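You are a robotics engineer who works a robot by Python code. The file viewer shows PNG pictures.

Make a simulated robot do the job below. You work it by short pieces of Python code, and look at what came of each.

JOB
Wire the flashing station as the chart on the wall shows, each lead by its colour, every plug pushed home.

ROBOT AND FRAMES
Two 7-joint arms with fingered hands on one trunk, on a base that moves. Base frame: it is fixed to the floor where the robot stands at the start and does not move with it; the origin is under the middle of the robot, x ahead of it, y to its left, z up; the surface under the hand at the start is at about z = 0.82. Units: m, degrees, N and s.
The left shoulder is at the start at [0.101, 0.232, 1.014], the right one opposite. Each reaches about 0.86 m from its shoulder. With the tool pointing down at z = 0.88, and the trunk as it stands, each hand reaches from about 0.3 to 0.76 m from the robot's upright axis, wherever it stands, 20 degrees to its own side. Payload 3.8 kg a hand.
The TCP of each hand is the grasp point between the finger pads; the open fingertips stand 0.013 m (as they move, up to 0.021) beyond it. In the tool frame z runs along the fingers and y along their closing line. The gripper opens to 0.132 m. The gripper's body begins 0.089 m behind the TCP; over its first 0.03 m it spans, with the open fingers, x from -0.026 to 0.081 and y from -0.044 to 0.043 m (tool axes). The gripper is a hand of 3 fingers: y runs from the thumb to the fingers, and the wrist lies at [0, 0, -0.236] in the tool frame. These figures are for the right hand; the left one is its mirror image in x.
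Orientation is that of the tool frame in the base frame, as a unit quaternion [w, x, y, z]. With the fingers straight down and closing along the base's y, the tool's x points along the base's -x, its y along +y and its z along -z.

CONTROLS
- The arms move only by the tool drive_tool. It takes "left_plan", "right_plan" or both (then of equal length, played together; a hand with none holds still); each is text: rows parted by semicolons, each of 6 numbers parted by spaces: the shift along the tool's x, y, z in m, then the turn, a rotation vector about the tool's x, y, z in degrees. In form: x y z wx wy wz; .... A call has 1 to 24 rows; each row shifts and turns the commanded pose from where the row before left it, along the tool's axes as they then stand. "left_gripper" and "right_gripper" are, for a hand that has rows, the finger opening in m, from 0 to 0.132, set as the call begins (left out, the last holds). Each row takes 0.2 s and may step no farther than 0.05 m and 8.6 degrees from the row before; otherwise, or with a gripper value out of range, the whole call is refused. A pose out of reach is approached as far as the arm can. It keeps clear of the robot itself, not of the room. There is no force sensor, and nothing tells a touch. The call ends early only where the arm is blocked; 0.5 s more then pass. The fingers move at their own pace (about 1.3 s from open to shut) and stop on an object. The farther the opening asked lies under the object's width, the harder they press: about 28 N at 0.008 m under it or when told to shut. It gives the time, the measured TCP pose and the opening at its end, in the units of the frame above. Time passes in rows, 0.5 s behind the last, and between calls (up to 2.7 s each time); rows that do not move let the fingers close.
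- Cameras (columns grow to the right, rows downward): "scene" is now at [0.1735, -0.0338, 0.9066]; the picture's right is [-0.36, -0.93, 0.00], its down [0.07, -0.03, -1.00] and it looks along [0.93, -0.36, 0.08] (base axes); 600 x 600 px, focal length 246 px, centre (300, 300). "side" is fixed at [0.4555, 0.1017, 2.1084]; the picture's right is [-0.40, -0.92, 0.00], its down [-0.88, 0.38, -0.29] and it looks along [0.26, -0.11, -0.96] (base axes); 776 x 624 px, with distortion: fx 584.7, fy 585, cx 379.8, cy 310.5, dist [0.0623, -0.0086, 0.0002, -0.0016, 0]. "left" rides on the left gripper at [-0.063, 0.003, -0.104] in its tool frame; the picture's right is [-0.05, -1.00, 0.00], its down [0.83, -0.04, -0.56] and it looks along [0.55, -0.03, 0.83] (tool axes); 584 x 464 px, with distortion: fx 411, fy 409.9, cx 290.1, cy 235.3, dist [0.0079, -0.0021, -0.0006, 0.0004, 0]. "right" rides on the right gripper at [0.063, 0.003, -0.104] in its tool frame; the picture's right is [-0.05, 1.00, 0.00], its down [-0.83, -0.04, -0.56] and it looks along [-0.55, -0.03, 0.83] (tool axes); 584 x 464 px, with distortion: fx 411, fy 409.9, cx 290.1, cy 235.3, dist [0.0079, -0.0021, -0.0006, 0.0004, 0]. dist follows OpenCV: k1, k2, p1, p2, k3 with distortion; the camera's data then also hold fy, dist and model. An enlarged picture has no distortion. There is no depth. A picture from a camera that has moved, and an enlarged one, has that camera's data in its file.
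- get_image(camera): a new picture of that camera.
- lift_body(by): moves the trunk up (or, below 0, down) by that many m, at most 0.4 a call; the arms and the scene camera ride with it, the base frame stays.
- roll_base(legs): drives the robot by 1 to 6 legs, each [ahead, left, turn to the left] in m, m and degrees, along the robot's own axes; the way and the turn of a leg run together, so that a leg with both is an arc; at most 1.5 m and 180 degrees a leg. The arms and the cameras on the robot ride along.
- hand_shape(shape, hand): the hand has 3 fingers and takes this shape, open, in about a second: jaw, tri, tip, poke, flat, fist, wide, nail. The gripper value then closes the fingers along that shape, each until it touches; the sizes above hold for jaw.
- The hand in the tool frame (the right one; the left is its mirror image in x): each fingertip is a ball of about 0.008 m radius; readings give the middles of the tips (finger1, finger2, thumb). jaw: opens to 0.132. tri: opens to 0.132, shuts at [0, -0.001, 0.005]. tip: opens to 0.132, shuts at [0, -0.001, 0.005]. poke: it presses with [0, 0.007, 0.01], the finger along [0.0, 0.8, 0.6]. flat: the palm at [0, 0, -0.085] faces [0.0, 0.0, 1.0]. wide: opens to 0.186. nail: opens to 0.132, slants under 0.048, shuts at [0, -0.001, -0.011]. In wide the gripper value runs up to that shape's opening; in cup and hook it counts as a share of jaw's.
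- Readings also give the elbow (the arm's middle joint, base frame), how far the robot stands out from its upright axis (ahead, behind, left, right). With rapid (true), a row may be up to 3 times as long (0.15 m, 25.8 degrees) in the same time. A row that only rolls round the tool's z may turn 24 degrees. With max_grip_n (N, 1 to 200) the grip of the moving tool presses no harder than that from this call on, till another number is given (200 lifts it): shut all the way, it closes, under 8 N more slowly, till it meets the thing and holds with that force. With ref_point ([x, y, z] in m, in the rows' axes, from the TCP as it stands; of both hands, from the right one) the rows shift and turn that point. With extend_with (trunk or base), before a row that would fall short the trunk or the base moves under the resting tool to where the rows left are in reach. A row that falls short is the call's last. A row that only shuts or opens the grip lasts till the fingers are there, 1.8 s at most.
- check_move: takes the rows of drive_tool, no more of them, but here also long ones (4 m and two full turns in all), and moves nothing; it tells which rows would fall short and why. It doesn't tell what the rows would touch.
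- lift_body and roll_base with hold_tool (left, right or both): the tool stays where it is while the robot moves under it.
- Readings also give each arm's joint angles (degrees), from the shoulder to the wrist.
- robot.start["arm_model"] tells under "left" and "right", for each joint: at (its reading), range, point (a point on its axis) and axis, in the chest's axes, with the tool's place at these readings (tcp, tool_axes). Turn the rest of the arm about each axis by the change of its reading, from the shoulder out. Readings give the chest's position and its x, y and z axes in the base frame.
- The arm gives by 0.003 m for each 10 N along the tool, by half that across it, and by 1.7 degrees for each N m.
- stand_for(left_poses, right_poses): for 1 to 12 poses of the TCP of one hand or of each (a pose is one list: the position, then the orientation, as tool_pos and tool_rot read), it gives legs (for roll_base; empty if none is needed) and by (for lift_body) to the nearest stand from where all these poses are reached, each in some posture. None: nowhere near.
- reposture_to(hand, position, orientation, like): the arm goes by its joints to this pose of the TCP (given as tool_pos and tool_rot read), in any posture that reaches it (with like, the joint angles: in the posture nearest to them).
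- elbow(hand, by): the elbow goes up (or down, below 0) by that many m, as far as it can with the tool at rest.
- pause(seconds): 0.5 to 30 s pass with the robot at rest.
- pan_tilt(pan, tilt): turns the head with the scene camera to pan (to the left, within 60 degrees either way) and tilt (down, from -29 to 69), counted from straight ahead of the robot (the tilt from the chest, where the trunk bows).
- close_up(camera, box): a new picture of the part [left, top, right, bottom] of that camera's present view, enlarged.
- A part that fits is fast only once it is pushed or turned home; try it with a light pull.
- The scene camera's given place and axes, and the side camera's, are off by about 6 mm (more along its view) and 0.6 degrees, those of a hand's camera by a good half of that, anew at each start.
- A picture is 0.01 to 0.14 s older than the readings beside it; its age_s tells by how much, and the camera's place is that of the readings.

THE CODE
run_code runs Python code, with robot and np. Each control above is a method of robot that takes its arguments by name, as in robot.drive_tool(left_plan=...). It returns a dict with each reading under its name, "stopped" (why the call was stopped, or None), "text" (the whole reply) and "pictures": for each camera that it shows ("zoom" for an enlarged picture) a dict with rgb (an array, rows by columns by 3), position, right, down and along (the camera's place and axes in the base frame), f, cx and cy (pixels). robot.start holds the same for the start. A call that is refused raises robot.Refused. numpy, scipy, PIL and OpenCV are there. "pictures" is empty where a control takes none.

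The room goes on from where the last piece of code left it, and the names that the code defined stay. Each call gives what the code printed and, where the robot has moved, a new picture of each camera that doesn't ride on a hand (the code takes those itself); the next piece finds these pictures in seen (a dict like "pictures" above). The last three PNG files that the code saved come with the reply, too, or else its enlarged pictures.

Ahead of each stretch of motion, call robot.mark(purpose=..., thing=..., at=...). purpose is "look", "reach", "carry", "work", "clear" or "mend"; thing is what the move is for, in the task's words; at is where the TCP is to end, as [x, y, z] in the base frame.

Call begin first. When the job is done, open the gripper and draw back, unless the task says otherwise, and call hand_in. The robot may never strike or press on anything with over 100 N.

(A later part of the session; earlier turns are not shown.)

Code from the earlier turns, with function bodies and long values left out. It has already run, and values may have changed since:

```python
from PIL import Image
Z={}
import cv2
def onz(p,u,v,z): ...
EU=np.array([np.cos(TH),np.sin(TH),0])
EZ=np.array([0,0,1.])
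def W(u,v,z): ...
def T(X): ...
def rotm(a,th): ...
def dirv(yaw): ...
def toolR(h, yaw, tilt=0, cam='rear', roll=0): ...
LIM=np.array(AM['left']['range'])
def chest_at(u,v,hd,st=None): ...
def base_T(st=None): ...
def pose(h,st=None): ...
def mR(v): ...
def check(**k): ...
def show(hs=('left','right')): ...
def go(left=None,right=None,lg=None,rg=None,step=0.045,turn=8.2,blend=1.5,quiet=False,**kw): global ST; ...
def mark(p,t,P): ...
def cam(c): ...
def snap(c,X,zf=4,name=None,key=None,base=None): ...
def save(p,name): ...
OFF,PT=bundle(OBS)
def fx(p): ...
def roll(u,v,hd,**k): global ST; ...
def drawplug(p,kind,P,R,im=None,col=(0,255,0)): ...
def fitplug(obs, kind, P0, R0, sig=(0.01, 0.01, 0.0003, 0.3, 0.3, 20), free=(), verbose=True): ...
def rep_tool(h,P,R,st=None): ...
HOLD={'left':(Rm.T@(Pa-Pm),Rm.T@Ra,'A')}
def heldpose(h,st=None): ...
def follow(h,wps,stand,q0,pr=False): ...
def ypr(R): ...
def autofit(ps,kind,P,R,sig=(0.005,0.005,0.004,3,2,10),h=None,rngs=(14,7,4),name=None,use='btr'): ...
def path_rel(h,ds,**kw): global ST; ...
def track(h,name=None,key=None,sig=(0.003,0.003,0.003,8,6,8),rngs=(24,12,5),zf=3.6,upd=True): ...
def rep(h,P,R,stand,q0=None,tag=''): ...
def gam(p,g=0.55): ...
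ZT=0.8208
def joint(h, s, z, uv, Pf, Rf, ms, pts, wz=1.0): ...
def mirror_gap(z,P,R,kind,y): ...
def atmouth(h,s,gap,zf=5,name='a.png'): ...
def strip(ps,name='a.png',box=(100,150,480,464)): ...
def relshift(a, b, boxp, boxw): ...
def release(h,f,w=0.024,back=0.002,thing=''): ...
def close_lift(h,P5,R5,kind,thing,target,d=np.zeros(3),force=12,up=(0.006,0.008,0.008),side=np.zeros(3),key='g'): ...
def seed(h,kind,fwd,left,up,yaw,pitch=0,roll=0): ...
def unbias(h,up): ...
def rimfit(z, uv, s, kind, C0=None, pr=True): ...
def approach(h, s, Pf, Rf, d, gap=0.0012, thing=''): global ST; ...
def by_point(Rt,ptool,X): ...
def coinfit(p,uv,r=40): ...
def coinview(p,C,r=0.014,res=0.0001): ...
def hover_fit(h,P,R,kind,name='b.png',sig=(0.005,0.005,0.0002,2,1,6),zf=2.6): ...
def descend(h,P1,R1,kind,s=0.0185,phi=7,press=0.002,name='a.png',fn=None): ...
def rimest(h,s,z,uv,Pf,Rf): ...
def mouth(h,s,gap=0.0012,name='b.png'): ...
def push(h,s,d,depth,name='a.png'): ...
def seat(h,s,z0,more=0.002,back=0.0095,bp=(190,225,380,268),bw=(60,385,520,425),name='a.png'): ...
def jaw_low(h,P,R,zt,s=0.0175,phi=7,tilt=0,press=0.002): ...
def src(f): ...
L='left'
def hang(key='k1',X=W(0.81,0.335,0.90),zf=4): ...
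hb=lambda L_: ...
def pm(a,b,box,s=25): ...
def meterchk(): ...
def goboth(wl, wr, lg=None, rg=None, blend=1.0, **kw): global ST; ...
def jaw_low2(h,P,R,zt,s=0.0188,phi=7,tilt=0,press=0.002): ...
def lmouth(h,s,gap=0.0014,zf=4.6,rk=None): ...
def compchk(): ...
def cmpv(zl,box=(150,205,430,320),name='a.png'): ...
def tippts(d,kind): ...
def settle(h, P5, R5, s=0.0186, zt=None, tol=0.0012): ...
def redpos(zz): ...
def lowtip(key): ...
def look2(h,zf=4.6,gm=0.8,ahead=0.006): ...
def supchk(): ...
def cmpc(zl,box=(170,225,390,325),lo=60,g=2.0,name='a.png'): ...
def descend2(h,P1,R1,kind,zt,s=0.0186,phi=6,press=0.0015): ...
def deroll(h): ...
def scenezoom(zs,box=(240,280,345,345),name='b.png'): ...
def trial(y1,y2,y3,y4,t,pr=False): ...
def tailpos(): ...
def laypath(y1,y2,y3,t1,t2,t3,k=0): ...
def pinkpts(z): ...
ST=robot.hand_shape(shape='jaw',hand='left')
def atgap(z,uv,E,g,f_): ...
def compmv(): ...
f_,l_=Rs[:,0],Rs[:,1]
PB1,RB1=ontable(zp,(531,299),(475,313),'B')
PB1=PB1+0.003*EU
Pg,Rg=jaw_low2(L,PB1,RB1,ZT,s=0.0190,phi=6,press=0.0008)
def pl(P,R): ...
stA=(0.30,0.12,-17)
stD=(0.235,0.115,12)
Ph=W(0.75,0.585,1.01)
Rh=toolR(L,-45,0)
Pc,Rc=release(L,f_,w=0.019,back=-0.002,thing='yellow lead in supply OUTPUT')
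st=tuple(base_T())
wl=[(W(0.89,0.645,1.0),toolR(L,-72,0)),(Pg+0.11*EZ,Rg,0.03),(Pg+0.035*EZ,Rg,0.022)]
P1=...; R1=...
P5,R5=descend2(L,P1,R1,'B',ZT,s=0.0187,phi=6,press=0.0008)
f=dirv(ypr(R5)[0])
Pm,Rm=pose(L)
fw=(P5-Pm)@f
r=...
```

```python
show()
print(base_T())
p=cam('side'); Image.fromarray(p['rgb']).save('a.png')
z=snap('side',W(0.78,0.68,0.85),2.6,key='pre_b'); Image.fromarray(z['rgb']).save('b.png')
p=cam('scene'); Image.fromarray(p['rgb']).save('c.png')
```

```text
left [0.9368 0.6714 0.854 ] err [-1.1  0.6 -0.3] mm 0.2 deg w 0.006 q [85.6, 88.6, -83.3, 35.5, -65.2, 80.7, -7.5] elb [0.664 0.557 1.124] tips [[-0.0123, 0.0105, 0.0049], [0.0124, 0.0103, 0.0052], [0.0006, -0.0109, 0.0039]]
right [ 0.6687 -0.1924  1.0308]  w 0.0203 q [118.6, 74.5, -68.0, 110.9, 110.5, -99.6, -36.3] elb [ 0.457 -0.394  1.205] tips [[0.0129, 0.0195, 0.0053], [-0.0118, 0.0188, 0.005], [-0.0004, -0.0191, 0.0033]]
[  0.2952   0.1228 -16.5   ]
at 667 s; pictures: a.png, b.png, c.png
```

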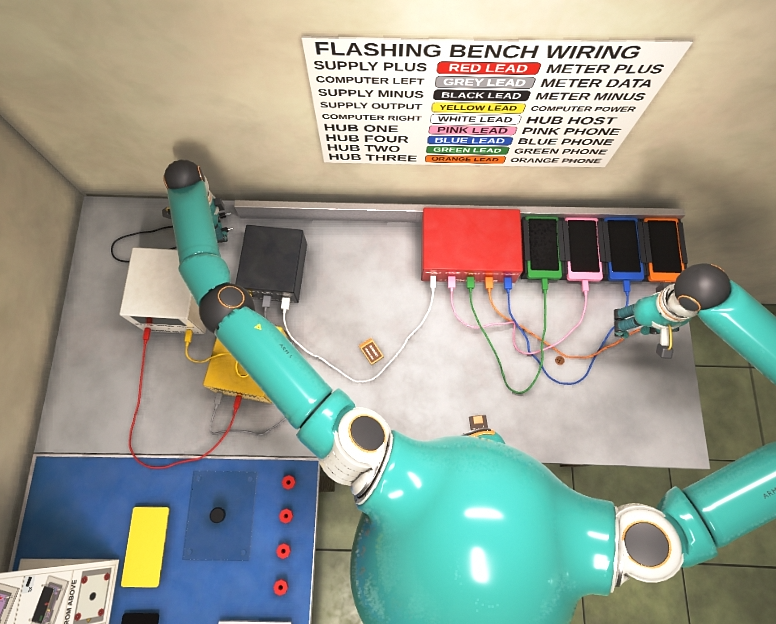

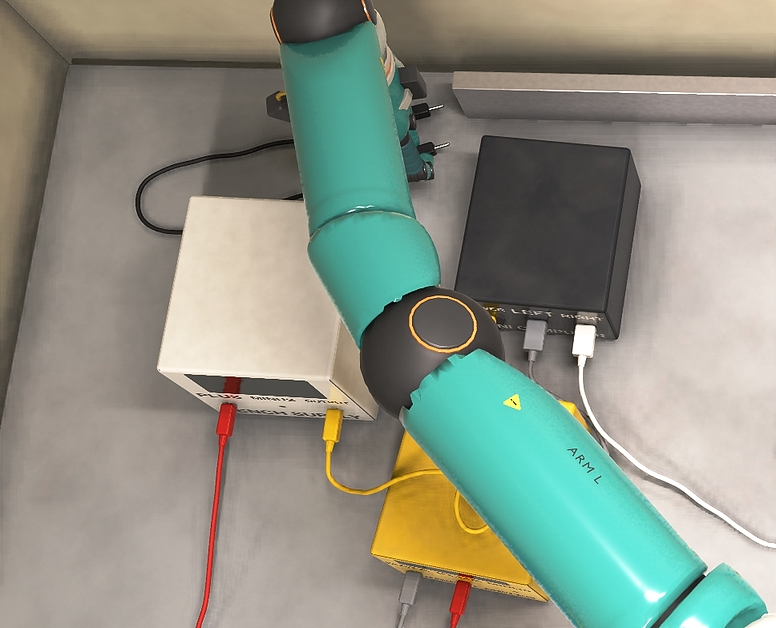

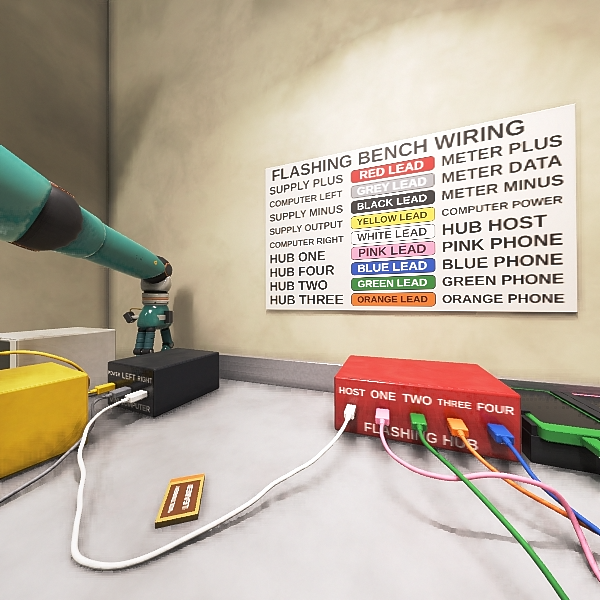

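```python
unbias(L,-7.8)
wl=[(W(0.93,0.675,0.97),toolR(L,-70,5)),(W(0.92,0.69,1.10),toolR(L,-25,28)),(W(0.92,0.70,1.25),toolR(L,12,58)),(W(0.92,0.69,1.42),toolR(L,22,84)),(W(0.89,0.65,1.53),toolR(L,22,90))]
r=check(left=wl)
```

```text
hold [20.3 -2.1  7.8]
N 23 every row is in reach
left fingertips at the last pose, as now bent (base frame): [[1.084, 0.206, 1.519], [1.084, 0.205, 1.543], [1.083, 0.227, 1.531]]
at 667 s; pictures: scene, side
```

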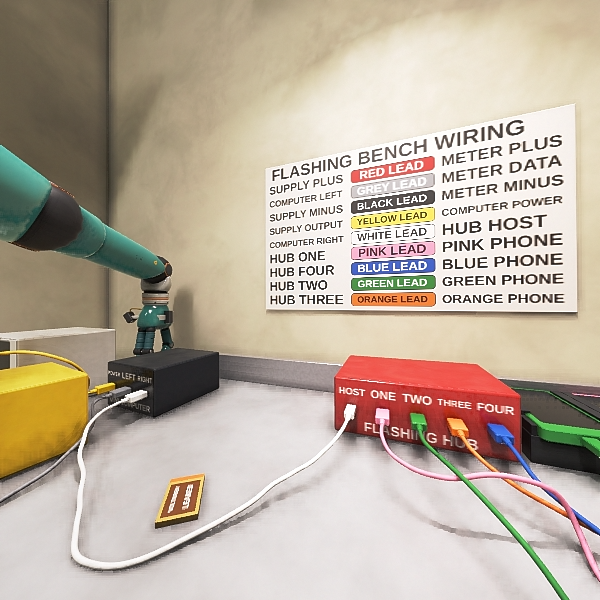

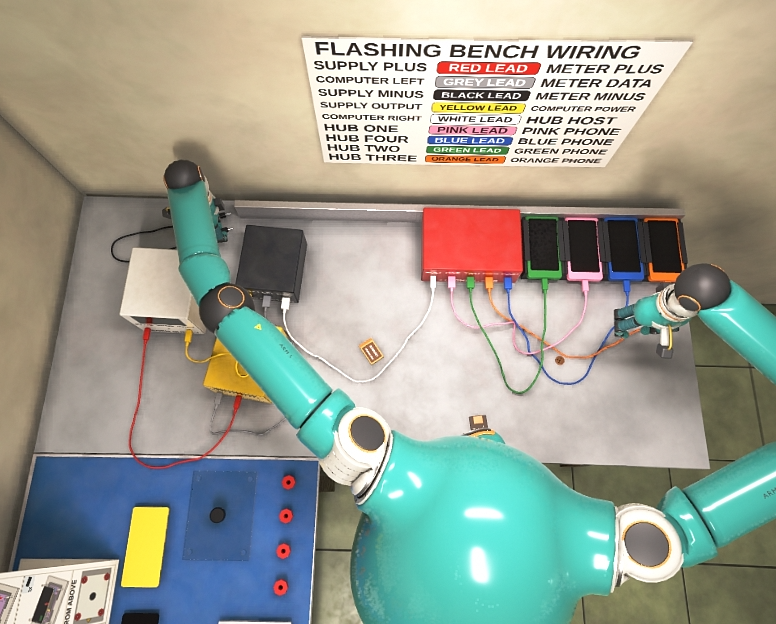

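```python
mark('carry','black lead',wl[-1][0])
go(left=wl)
z=snap('scene',W(0.89,0.65,1.15),1.6,key='hang_b'); Image.fromarray(z['rgb']).save('a.png')
z=snap('side',W(0.85,0.62,1.0),2.4); Image.fromarray(z['rgb']).save('b.png')
p=cam('left'); Image.fromarray(p['rgb']).save('c.png')
```

```text
rows 23 clock 671.9
left [0.8873 0.6464 1.5309] err [-2.7 -3.6  0.9] mm 0.3 deg w 0.0055 q [125.3, 99.1, -22.1, 74.4, -140.8, 83.0, 101.5] elb [0.6   0.572 1.235] tips [[-0.0128, 0.0075, 0.0041], [0.0116, 0.0111, 0.0055], [0.0001, -0.0098, 0.0025]]
at 673 s; pictures: scene, side, a.png, b.png, c.png
```

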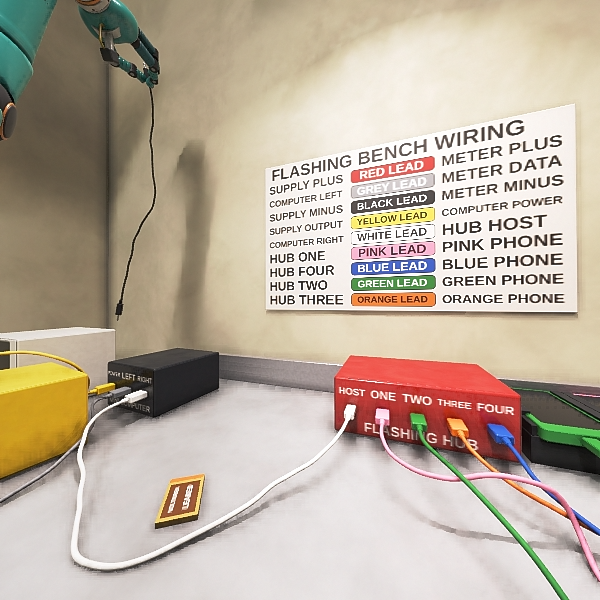

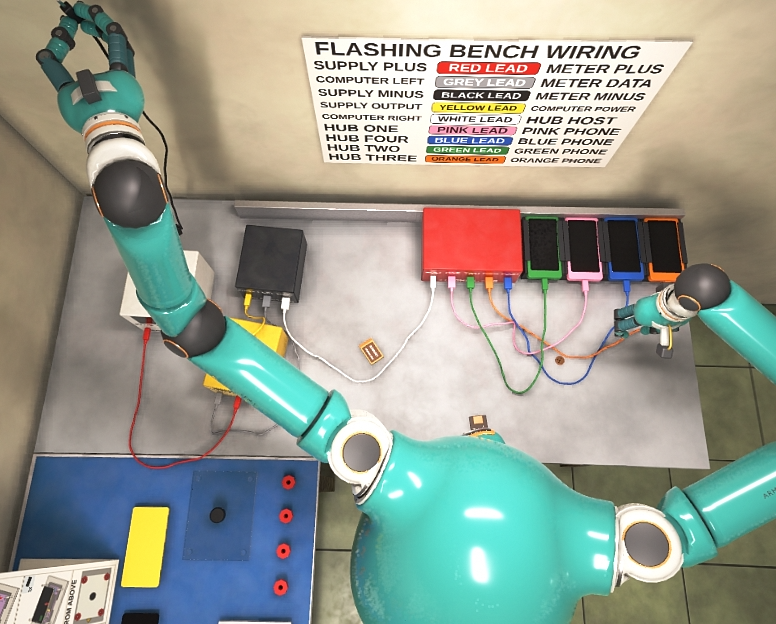

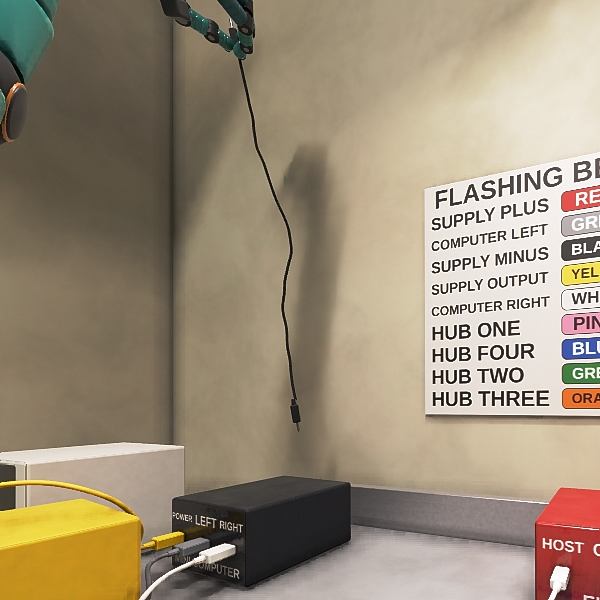

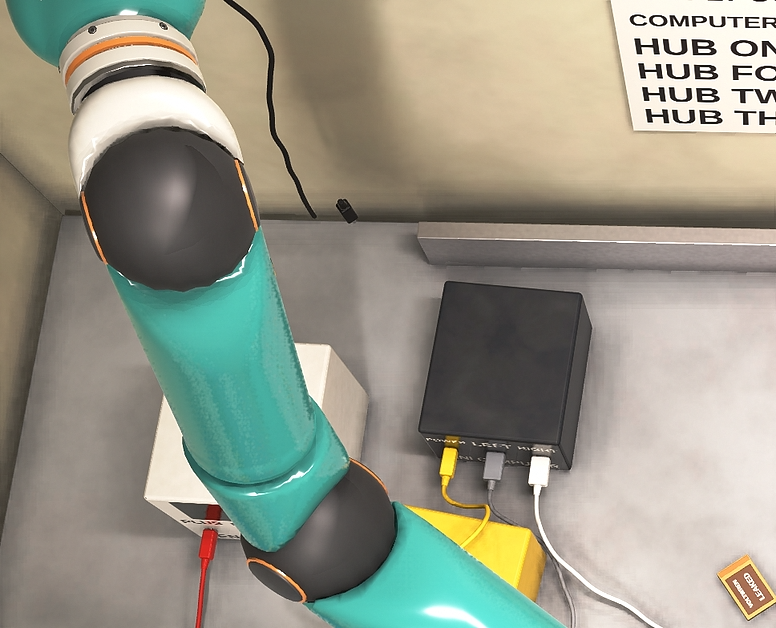

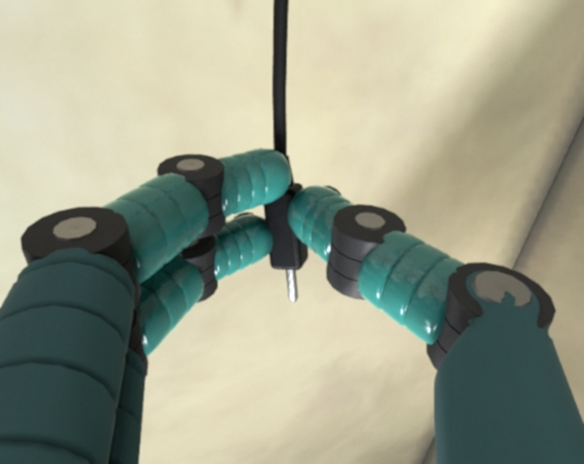

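```python
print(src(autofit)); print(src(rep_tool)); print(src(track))
P,R=heldpose(L); z=fx(snap(L,P,3.5,key='g1')); g=gam(z,0.7); Image.fromarray(g['rgb']).save('a.png')
```

```text
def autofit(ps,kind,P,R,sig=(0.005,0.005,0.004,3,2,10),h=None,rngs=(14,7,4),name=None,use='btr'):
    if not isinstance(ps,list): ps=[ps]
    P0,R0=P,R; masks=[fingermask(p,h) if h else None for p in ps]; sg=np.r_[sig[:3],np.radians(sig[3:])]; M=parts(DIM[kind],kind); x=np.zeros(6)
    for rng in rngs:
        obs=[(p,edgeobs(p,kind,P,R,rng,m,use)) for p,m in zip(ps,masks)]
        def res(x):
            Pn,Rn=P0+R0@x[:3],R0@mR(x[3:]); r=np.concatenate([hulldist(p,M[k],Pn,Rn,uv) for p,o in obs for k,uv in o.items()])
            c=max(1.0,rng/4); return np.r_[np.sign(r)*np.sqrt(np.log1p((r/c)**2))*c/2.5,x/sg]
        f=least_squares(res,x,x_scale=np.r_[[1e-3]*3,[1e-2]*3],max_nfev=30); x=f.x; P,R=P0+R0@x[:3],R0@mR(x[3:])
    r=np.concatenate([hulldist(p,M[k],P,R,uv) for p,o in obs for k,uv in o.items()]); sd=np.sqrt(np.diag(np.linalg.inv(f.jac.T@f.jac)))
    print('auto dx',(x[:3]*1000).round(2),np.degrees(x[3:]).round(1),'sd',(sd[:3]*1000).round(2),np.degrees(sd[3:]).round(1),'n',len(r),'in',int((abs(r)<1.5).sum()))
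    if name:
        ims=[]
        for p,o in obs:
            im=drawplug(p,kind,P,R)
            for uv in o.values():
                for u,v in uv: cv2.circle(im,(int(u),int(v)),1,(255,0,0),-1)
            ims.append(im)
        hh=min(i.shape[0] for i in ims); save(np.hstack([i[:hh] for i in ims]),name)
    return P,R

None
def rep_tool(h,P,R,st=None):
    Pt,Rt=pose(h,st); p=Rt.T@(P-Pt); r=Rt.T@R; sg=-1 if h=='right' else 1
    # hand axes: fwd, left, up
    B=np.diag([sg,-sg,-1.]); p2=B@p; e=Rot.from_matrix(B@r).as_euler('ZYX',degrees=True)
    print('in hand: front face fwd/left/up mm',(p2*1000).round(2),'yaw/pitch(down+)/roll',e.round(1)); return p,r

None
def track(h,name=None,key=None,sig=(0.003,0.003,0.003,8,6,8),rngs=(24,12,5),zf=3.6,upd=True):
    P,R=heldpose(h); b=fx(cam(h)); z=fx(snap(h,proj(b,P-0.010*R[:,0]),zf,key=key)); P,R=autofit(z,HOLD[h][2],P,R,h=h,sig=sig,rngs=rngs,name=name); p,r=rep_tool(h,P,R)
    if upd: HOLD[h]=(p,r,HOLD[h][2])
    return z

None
at 675 s; pictures: a.png
```

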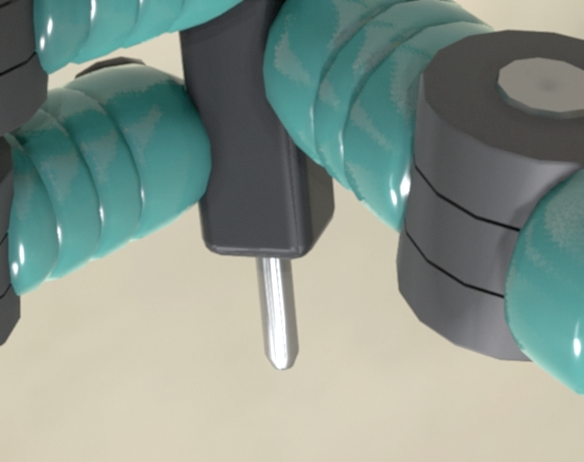

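```python
P,R=heldpose(L); z=fx(snap(L,P-0.012*R[:,0],3.0,key='g2')); 
P2,R2=autofit(z,'B',P,R@rotm([1,0,0],np.radians(15)),h=L,sig=(0.004,0.003,0.002,8,6,25),rngs=(30,14,6),use='bt',name='b.png'); rep_tool(L,P2,R2)
P3,R3=autofit(z,'B',P,R@rotm([1,0,0],np.radians(-15)),h=L,sig=(0.004,0.003,0.002,8,6,25),rngs=(30,14,6),use='bt',name='c.png'); rep_tool(L,P3,R3)
g=gam(z,0.6); Image.fromarray(cv2.resize(g['rgb'],None,fx=2,fy=2,interpolation=cv2.INTER_CUBIC)).save('a.png')
```

```text
auto dx [ 2.19 -0.09 -0.18] [-3.4 -1.2  0.2] sd [0.74 0.4  0.92] [3.3 1.3 0.7] n 52 in 37
in hand: front face fwd/left/up mm [22.48  2.36 -7.86] yaw/pitch(down+)/roll [ 7.4 -4.8 16.7]
auto dx [ 0.94 -1.31  0.67] [ 2.7 -0.7 -0.6] sd [1.18 0.17 1.56] [2.1 1.3 0.5] n 43 in 25
in hand: front face fwd/left/up mm [21.34  1.04 -6.85] yaw/pitch(down+)/roll [ 7.2 -4.4 -7.2]
at 678 s; pictures: b.png, c.png, a.png
```

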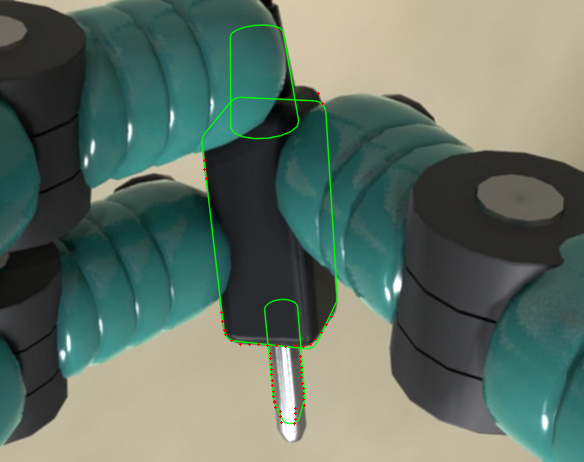

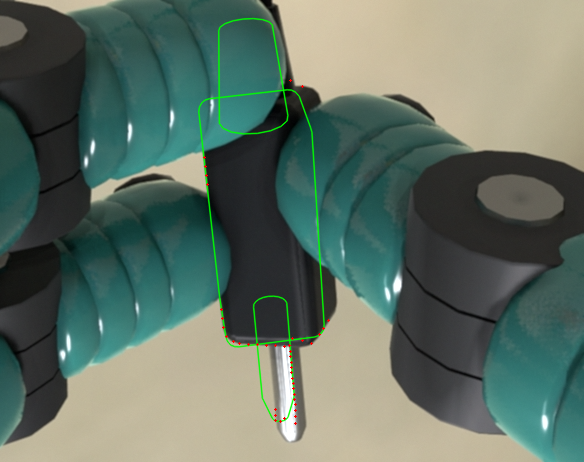

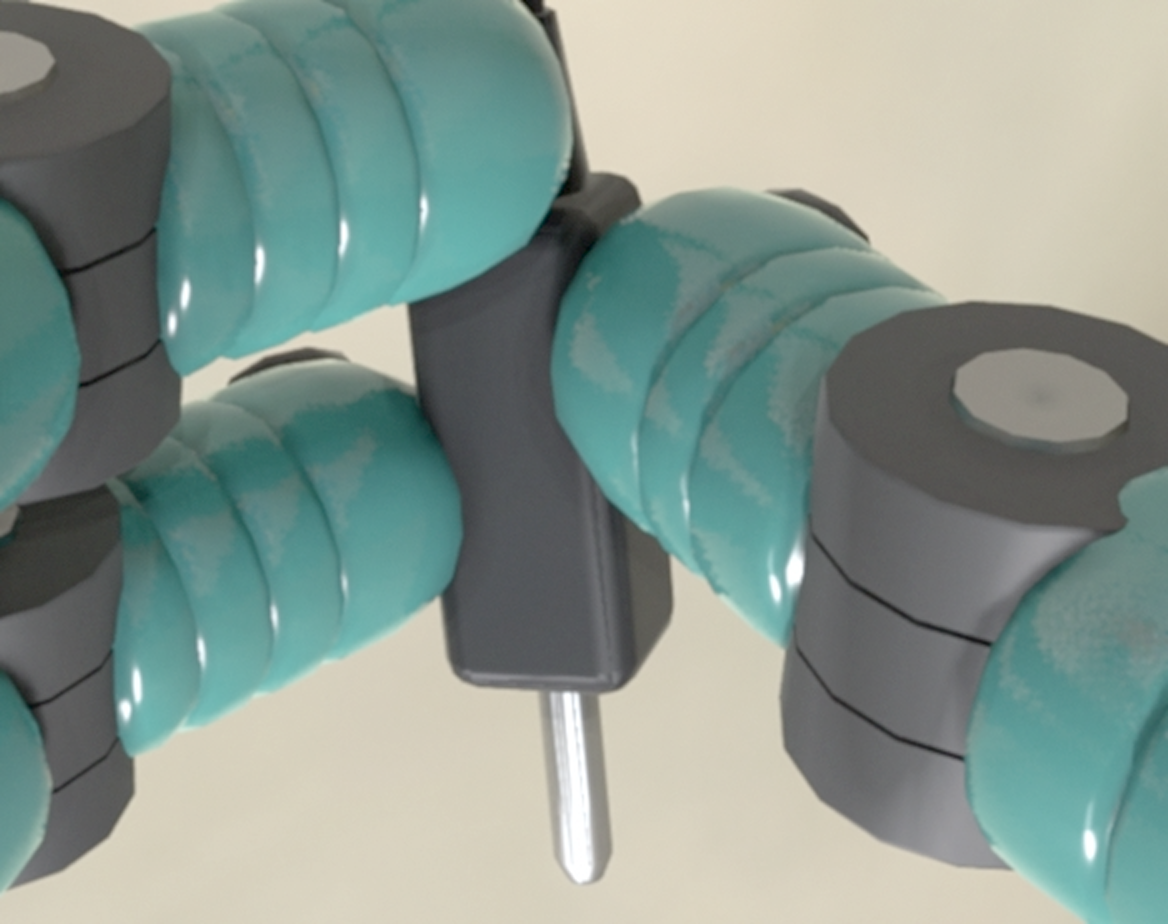

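```python
z=Z['g2']; z=fx(z) if 'fxd' in z else z
P,R=heldpose(L); z=fx(snap(L,P-0.012*R[:,0],3.0,key='g2'))
h2=lambda l:[(a/2,b/2) for a,b in l]
o={'b':h2([(410,320),(416,390),(443,610),(449,668),(470,688),(520,689),(610,692),(650,650),(671,600),(669,560),(636,190),(605,175)]),'t':h2([(542,700),(548,780),(555,845),(598,700),(605,780),(610,845),(584,883)])}
Pf,Rf,d=fitplug([(z,o)],'B',P2,R2,sig=(0.004,0.003,0.003,15,15,10)); rep_tool(L,Pf,Rf)
Image.fromarray(drawplug(gam(z,0.6),'B',Pf,Rf)).save('a.png')
```

```text
fit dx [-2.15  1.36  4.02] [-6.4 -9.1  3.1] sd [0.49 0.25 0.68] [1.6 1.2 0.5] {} res px [-0.6  0.4 -0.5 -0.2 -0.1  0.1  1.6 -2.6 -0.2  0.5 -0.2  1.3 -3.4 -2.3 -0.2 -2.4 -2.6  0.1  0.5]
in hand: front face fwd/left/up mm [19.99  2.18 -3.82] yaw/pitch(down+)/roll [  8.4 -14.3  10.1]
at 681 s; pictures: a.png
```

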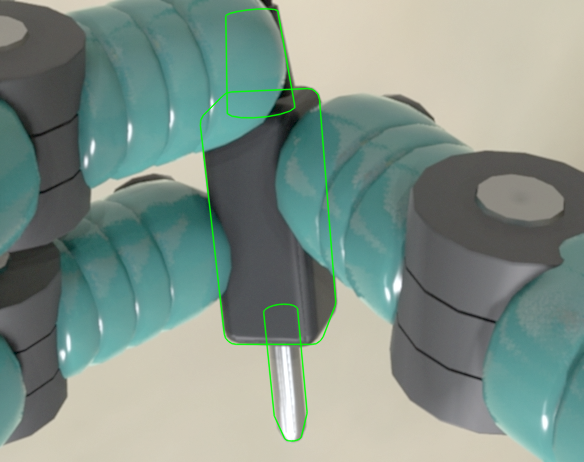

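```python
HOLD[L]=(*rep_tool(L,Pf,Rf),'B')
P,R=heldpose(L); z3=fx(snap(L,P-0.012*R[:,0],3.0,key='g3'))
Image.fromarray(drawplug(gam(z3,0.6),'B',P,R)).save('a.png')
print(z3['st']['left_fingertips'],z3['st']['left_gripper_width'],z3['st']['clock'])
z=snap('scene',W(0.89,0.65,1.15),1.6,key='hang_b'); Image.fromarray(z['rgb']).save('b.png')
q0=ST['left_joint angles']
w=[(W(0.887,0.646,1.53),toolR(L,22,90)),(W(0.78,0.52,1.53),toolR(L,5,88))]
o=follow(L,w,(0.295,0.123,-16.5,0.10) if len(st)==4 else (0.295,0.123,-16.5),q0); print(st,stD)
```

```text
in hand: front face fwd/left/up mm [19.99  2.18 -3.82] yaw/pitch(down+)/roll [  8.4 -14.3  10.1]
[[-0.0128, 0.0075, 0.0041], [0.0116, 0.0111, 0.0055], [0.0001, -0.0098, 0.0025]] 0.0055 671.9
[  0.3    0.12 -16.5 ] N 6 worst 0.0 0.0 at 2 qmin [ 125.   99.  -25.   75. -141.   83.  101.] qmax [ 140.  101.  -17.   94. -122.  103.  110.]
(np.float64(0.29527805542184155), np.float64(0.12266772185989223), np.float64(-16.499999999999996)) (0.235, 0.115, 12)
at 684 s; pictures: a.png, b.png
```

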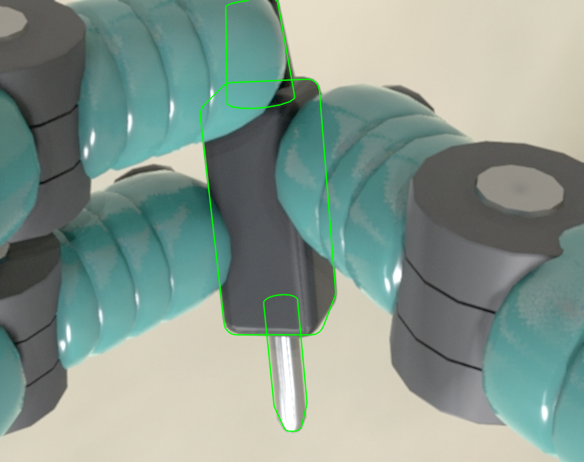

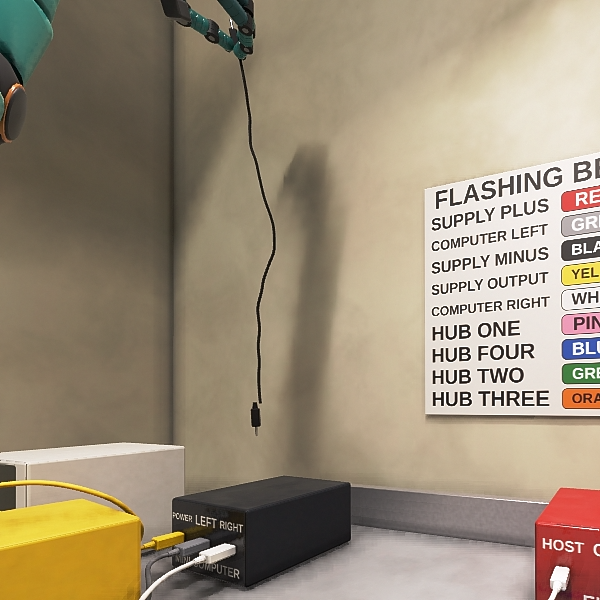

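```python
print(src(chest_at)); print(LIM)
q0=ST['left_joint angles']
def wp(l): return [(W(*a[:3]),toolR(L,a[3],a[4])) for a in l]
qa=rep(L,W(0.78,0.52,1.53),toolR(L,5,80),stD,[110,101,-20,70,-130,90,100])
for name,l in {
 'a':[(0.78,0.52,1.53,5,80),(0.56,0.36,1.50,-10,72),(0.53,0.35,1.39,-10,65),(0.49,0.47,1.25,0,50),(0.46,0.60,1.10,10,38),(0.48,0.70,0.97,20,22),(0.56,0.73,0.87,15,0)],
 'b':[(0.78,0.52,1.53,5,80),(0.56,0.36,1.50,-20,72),(0.53,0.35,1.39,-25,65),(0.49,0.47,1.25,-25,55),(0.46,0.60,1.10,-10,42),(0.48,0.70,0.97,10,25),(0.56,0.73,0.87,15,0)],
 'c':[(0.78,0.52,1.53,5,80),(0.56,0.36,1.50,0,72),(0.53,0.35,1.39,5,60),(0.49,0.47,1.25,20,45),(0.46,0.60,1.10,35,32),(0.48,0.70,0.97,35,20),(0.56,0.73,0.87,15,0)]}.items():
    print(name); o=follow(L,wp(l),stD,qa,pr=True)
```

```text
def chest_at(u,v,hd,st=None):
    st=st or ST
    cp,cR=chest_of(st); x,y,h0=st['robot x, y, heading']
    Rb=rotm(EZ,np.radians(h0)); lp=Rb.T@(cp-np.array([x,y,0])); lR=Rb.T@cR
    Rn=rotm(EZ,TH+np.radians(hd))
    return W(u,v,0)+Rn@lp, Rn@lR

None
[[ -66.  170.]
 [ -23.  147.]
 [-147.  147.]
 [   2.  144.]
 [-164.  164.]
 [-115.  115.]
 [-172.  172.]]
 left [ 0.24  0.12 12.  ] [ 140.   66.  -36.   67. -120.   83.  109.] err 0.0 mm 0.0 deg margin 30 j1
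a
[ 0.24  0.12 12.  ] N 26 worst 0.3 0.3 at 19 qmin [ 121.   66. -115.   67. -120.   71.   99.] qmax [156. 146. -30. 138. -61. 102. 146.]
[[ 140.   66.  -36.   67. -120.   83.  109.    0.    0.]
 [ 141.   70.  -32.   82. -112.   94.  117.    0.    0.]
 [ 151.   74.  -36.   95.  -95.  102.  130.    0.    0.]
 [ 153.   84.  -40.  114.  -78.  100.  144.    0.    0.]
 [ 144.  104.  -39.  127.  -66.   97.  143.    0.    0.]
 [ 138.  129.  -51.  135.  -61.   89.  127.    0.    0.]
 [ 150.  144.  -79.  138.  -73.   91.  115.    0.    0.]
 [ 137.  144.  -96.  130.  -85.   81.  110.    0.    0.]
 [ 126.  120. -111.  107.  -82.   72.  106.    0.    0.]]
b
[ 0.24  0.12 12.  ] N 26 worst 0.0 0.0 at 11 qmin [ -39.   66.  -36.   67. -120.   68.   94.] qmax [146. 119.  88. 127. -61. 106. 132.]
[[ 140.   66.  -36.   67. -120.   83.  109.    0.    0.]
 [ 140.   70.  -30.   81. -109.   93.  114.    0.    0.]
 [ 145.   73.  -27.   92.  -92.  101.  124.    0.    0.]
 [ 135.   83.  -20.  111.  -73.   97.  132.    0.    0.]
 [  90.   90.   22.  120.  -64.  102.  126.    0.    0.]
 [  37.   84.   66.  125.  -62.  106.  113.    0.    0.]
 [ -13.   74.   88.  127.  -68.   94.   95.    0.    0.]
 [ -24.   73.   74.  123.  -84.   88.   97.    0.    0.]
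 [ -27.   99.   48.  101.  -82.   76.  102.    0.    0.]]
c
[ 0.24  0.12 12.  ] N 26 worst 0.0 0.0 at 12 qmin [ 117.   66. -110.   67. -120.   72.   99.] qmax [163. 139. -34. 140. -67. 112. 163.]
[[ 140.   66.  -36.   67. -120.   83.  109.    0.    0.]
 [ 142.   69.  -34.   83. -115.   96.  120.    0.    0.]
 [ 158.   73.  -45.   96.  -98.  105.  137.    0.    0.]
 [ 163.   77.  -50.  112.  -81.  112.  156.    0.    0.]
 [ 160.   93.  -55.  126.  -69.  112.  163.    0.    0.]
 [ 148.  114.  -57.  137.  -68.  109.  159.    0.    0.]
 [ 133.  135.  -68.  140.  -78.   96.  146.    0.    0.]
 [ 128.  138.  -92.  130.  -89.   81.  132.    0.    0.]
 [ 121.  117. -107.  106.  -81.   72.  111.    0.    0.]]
at 684 s; pictures: none, as the robot has not moved
```

```python
w=[(W(0.78,0.52,1.535),toolR(L,5,82),0.03)]
r=check(left=w)
if 'every row' in r['text']:
    mark('carry','black lead',W(0.56,0.73,0.84))
    go(left=w)
    roll(*stD,hold_tool='left'); show()
    P,R=heldpose(L); z3=fx(snap(L,P-0.012*R[:,0],3.0,key='g3'))
    Image.fromarray(drawplug(gam(z3,0.6),'B',P,R)).save('a.png')
```

```text
N 8 every row is in reach
left fingertips at the last pose, as now bent (base frame): [[0.925, 0.137, 1.523], [0.928, 0.132, 1.547], [0.931, 0.153, 1.535]]
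rows 8 clock 688.7
left [0.7792 0.5222 1.5354] err [-0.8  2.2  0.4] mm 0.4 deg w 0.0051 q [147.1, 92.5, -24.8, 86.6, -129.1, 113.1, 103.4] elb [0.605 0.548 1.278] tips [[-0.0128, 0.0075, 0.0041], [0.0116, 0.0111, 0.0055], [0.0002, -0.009, 0.0032]]
base [ 0.233  0.113 11.2  ] None
left [0.7819 0.5156 1.5347]  w 0.0051 q [136.9, 62.5, -27.8, 66.7, -126.7, 84.5, 106.6] elb [0.46  0.551 1.288] tips [[-0.0128, 0.0075, 0.0041], [0.0116, 0.0111, 0.0055], [0.0002, -0.009, 0.0032]]
right [0.7099 0.0103 1.0318]  w 0.0203 q [118.7, 74.5, -68.0, 110.9, 110.5, -99.7, -36.3] elb [ 0.618 -0.269  1.208] tips [[0.0129, 0.0195, 0.0053], [-0.0118, 0.0188, 0.005], [-0.0004, -0.0191, 0.0033]]
at 694 s; pictures: scene, side, a.png
```

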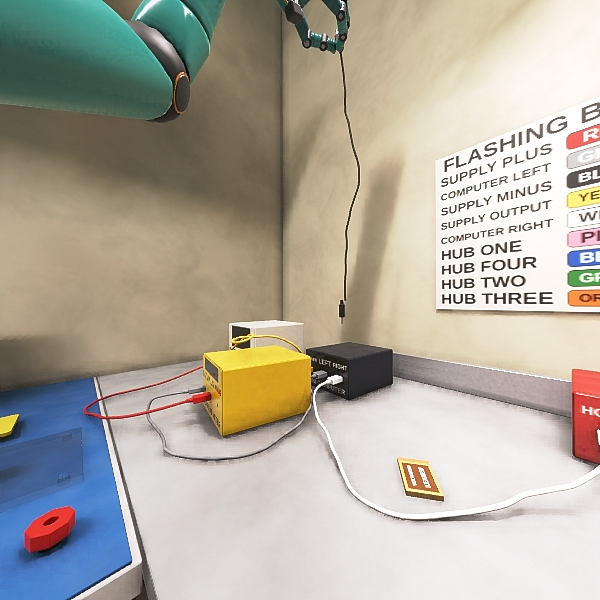

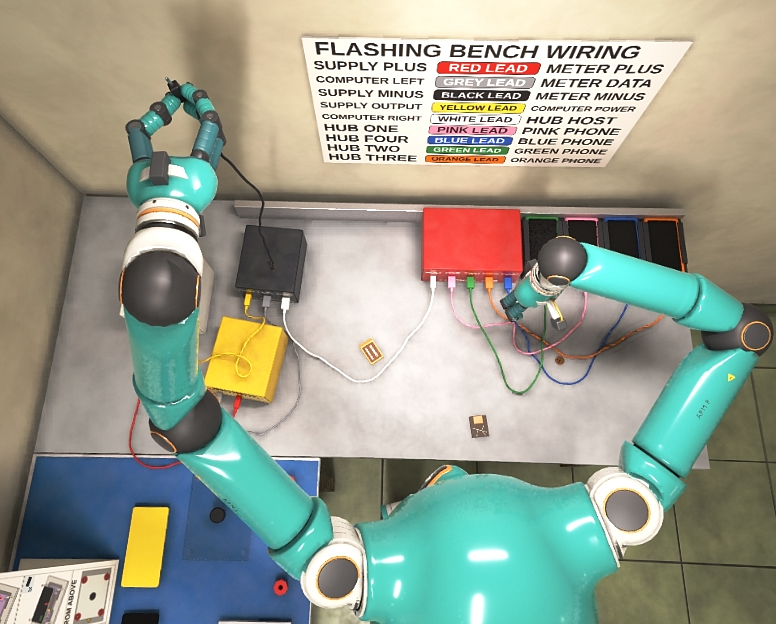

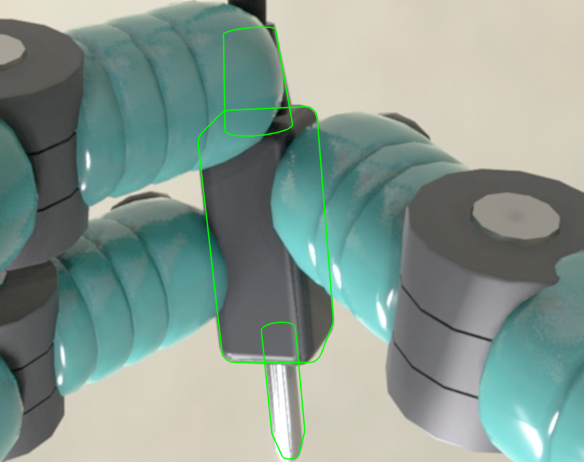

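```python
st=tuple(base_T()); q0=ST['left_joint angles']
for u,v,y in [(0.52,0.39,-90),(0.54,0.40,-90),(0.54,0.40,-60),(0.54,0.40,-120),(0.50,0.42,-90)]:
    rep(L,W(u,v,0.834),toolR(L,y,0),st,[126,120,-111,107,-82,72,106],tag=str((u,v,y)))
rep(L,W(0.52,0.553,0.868),toolR(L,-11,0),st,[126,120,-111,107,-82,72,106],tag='mminus')
rep(L,W(0.675,0.7525,0.868),toolR(L,-9,0),st,[126,120,-111,107,-82,72,106],tag='sminus')
l=[(0.782,0.516,1.535,5,82),(0.55,0.375,1.50,-10,72),(0.535,0.37,1.385,-10,65),(0.50,0.48,1.25,0,52),(0.47,0.60,1.10,8,40),(0.485,0.70,0.97,15,24),(0.56,0.73,0.87,10,2)]
o=follow(L,wp(l),st,q0,pr=True)
r=check(left=wp(l[1:]))
```

```text
(0.52, 0.39, -90) left [ 0.23  0.11 11.2 ] [ 137.   78. -127.  141.  -93.   55.   72.] err 0.0 mm 0.0 deg margin 3 j4
(0.54, 0.4, -90) left [ 0.23  0.11 11.2 ] [ 136.   78. -127.  137.  -90.   55.   67.] err 0.0 mm 0.0 deg margin 7 j4
(0.54, 0.4, -60) left [ 0.23  0.11 11.2 ] [ 136.   78. -127.  137.  -90.   55.   97.] err 0.0 mm 0.0 deg margin 7 j4
(0.54, 0.4, -120) left [ 0.23  0.11 11.2 ] [ 136.   78. -127.  137.  -90.   55.   37.] err 0.0 mm 0.0 deg margin 7 j4
(0.5, 0.42, -90) left [ 0.23  0.11 11.2 ] [ 150.   80. -146.  143.  -95.   48.   68.] err 0.1 mm 0.1 deg margin 1 j4
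mminus left [ 0.23  0.11 11.2 ] [ 139.  109. -127.  128.  -85.   71.  109.] err 0.0 mm 0.0 deg margin 16 j4
sminus left [ 0.23  0.11 11.2 ] [ 112.   82. -108.   59.  -64.   74.   64.] err 0.0 mm 0.0 deg margin 39 j3
[ 0.23  0.11 11.2 ] N 26 worst 1.0 1.1 at 19 qmin [ 119.   63. -113.   67. -127.   70.   94.] qmax [156. 146. -24. 138. -63. 103. 143.]
[[ 137.   63.  -28.   67. -127.   85.  107.    0.    0.]
 [ 137.   67.  -24.   82. -118.   98.  114.    0.    0.]
 [ 151.   76.  -35.   94.  -95.  103.  128.    0.    0.]
 [ 152.   87.  -39.  112.  -78.   99.  140.    0.    0.]
 [ 143.  107.  -40.  126.  -67.   94.  139.    0.    0.]
 [ 138.  131.  -53.  135.  -63.   86.  125.    0.    0.]
 [ 150.  145.  -81.  138.  -74.   89.  113.    0.    0.]
 [ 134.  145.  -95.  129.  -83.   77.  104.    0.    0.]
 [ 124.  121. -109.  107.  -81.   70.  100.    0.    0.]]
N 26 every row is in reach
left fingertips at the last pose, as now bent (base frame): [[0.8, 0.423, 0.868], [0.822, 0.413, 0.866], [0.816, 0.436, 0.869]]
at 696 s; pictures: scene, side
```

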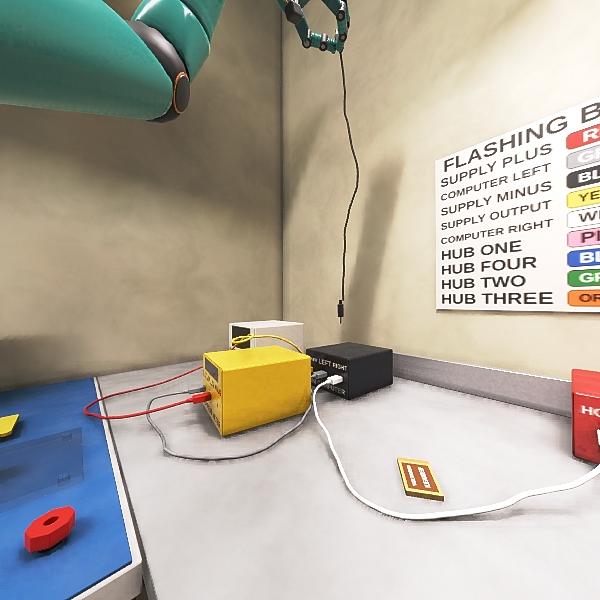

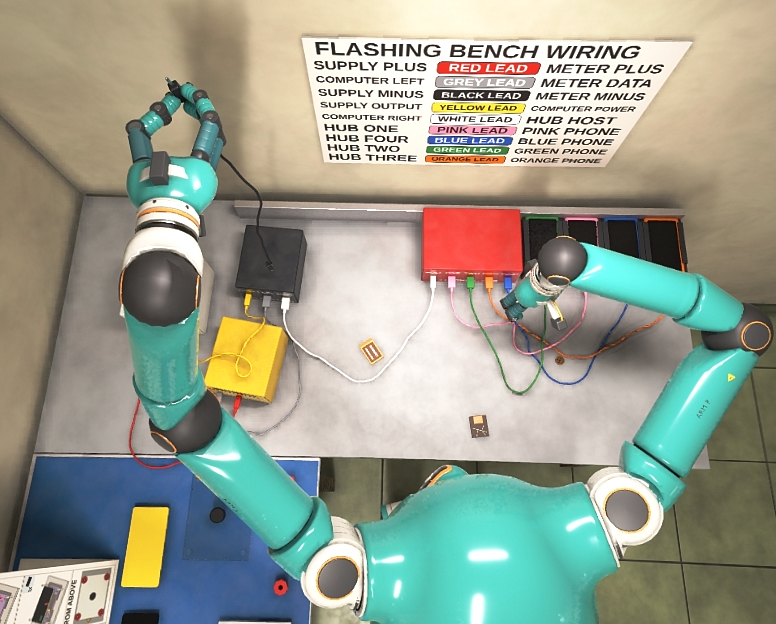

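```python
p=cam('side')
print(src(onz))
for n,uv in dict(w1=(358,381),w2=(335,370),w3=(310,355),w4=(291,336),g1=(298,395),g2=(285,419),g3=(265,432),g4=(250,434),edge=(320,458)).items():
    print(n,T(onz(p,uv,ZT+0.002)).round(3))
z=snap('side',W(0.56,0.5,0.83),3.0,key='land'); Image.fromarray(z['rgb']).save('a.png')
```

```text
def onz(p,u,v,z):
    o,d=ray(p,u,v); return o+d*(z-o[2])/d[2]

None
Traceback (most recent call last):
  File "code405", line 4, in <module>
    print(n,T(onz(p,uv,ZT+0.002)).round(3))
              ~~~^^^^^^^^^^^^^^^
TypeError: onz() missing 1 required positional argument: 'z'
at 698 s; pictures: none, as the robot has not moved
```

```python
for n,uv in dict(w1=(358,381),w2=(335,370),w3=(310,355),w4=(291,336),g1=(298,395),g2=(285,419),g3=(265,432),g4=(250,434),edge=(320,458)).items():
    print(n,T(onz(p,*uv,ZT+0.002)).round(3))
z=snap('side',W(0.56,0.5,0.83),3.0,key='land'); Image.fromarray(z['rgb']).save('a.png')
```

```text
w1 [0.592 0.336 0.823]
w2 [0.616 0.388 0.823]
w3 [0.648 0.446 0.823]
w4 [0.691 0.491 0.823]
g1 [0.559 0.467 0.823]
g2 [0.506 0.492 0.823]
g3 [0.478 0.532 0.823]
g4 [0.473 0.564 0.823]
edge [0.426 0.411 0.823]
at 698 s; pictures: a.png
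```

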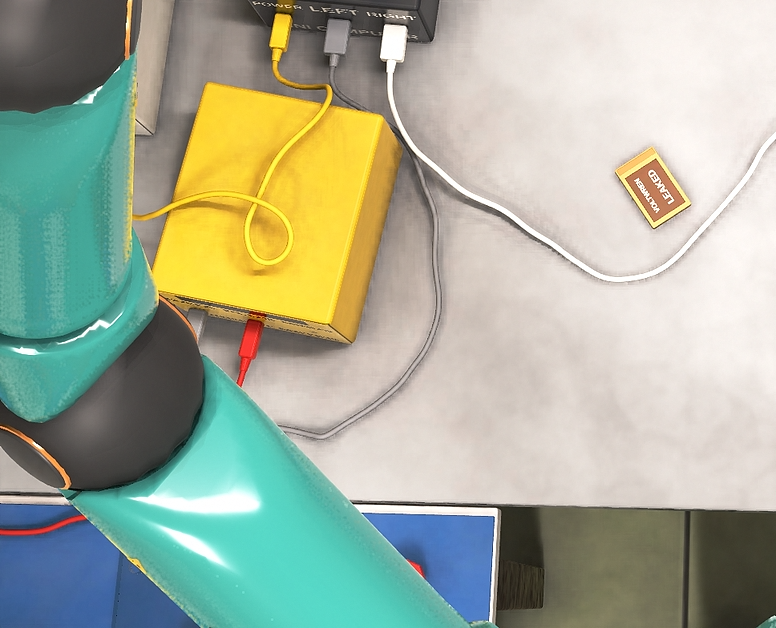

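```python
go(left=[(W(0.68,0.435,1.52),toolR(L,-3,77),0.021),(W(0.55,0.365,1.45),toolR(L,-10,70),0.021)])
z1=snap('scene',W(0.56,0.365,0.93),1.3,key='hang_b'); Image.fromarray(z1['rgb']).save('a.png')
z2=snap('side',W(0.56,0.4,0.9),2.5); Image.fromarray(z2['rgb']).save('b.png')
```

```text
rows 16 clock 701.5
left [0.5481 0.3633 1.4503] err [-1.9 -1.7  0.3] mm 0.3 deg w 0.005 q [150.0, 79.7, -33.5, 107.1, -85.3, 103.9, 139.5] elb [0.362 0.599 1.311] tips [[-0.0128, 0.0075, 0.0041], [0.0116, 0.0111, 0.0055], [0.0002, -0.009, 0.0032]]
at 702 s; pictures: scene, side, a.png, b.png
```

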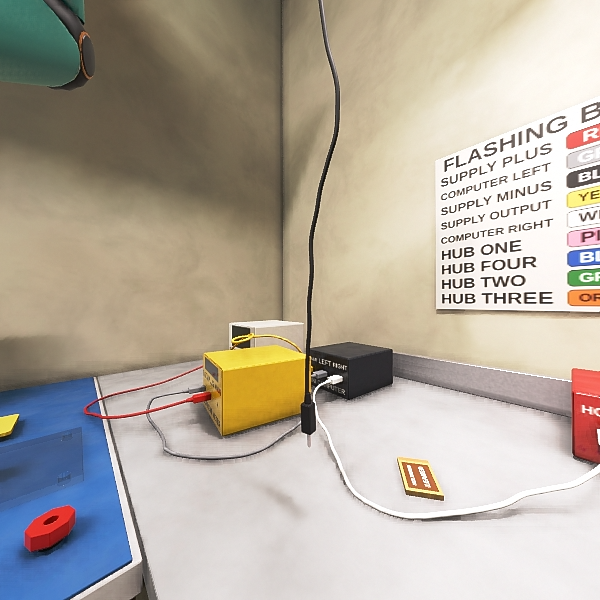

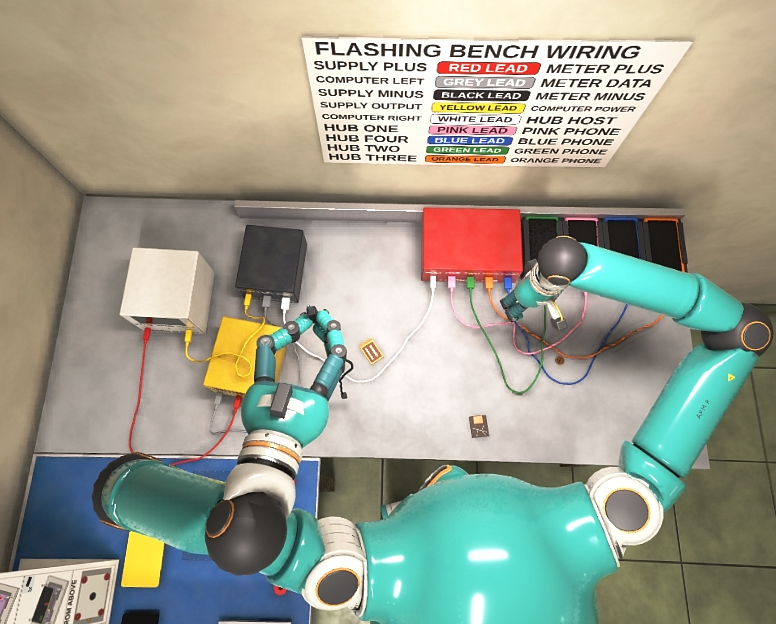

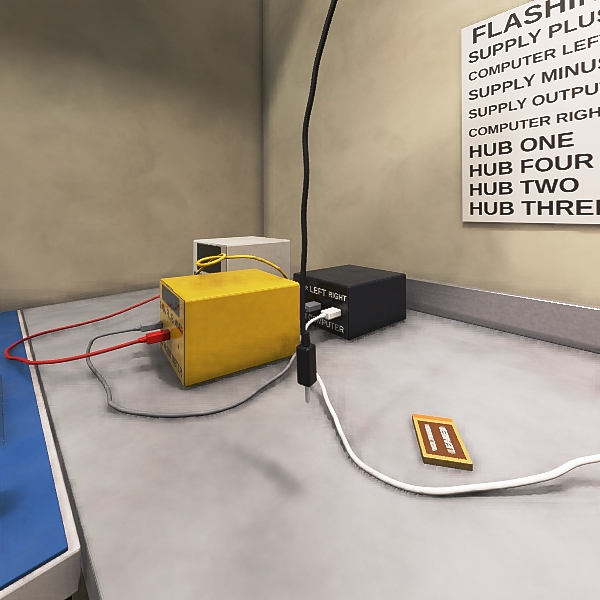

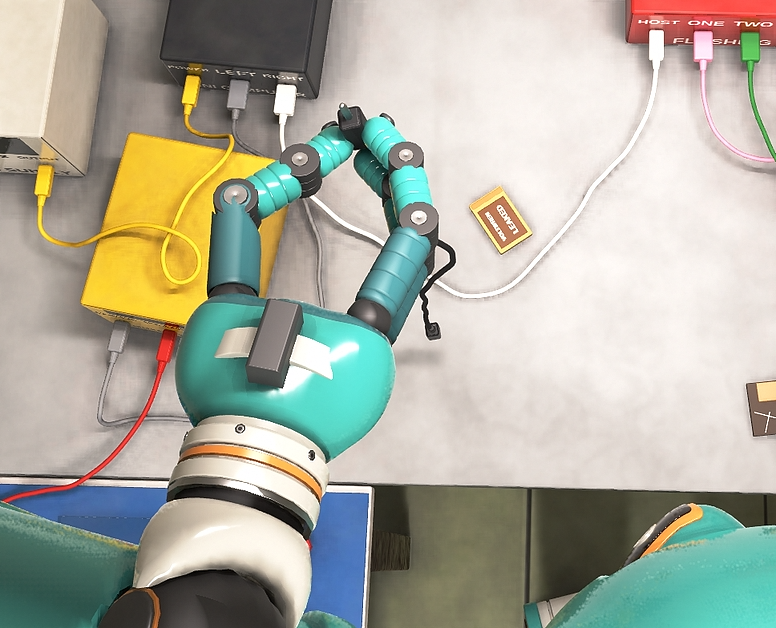

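```python
l=[(0.548,0.368,1.39,-10,66),(0.505,0.49,1.26,0,53),(0.468,0.61,1.12,8,41),(0.48,0.72,0.98,14,26),(0.575,0.745,0.885,4,10)]
w=[(W(*a[:3]),toolR(L,a[3],a[4]),0.035) for a in l]
r=check(left=w)
if 'every row' in r['text']:
    go(left=w)
    P,R=heldpose(L); z3=fx(snap(L,P-0.012*R[:,0],3.0,key='g3'))
    Image.fromarray(drawplug(gam(z3,0.6),'B',P,R)).save('a.png')
    Image.fromarray(cam(L)['rgb']).save('b.png')
    z2=snap('scene',W(0.52,0.55,0.86),1.8); Image.fromarray(z2['rgb']).save('c.png')
```

```text
N 23 every row is in reach
left fingertips at the last pose, as now bent (base frame): [[0.82, 0.432, 0.881], [0.841, 0.42, 0.883], [0.837, 0.443, 0.884]]
rows 23 clock 708.3
left [0.5733 0.7401 0.8855] err [-1.7 -4.9  0.5] mm 0.1 deg w 0.0032 q [135.1, 110.3, -127.3, 93.4, -75.0, 64.0, 85.6] elb [0.249 0.669 1.195] tips [[-0.0119, 0.0007, 0.0024], [0.0116, 0.0111, 0.0055], [0.0002, -0.0079, 0.0032]]
at 708 s; pictures: scene, side, a.png, b.png, c.png
```

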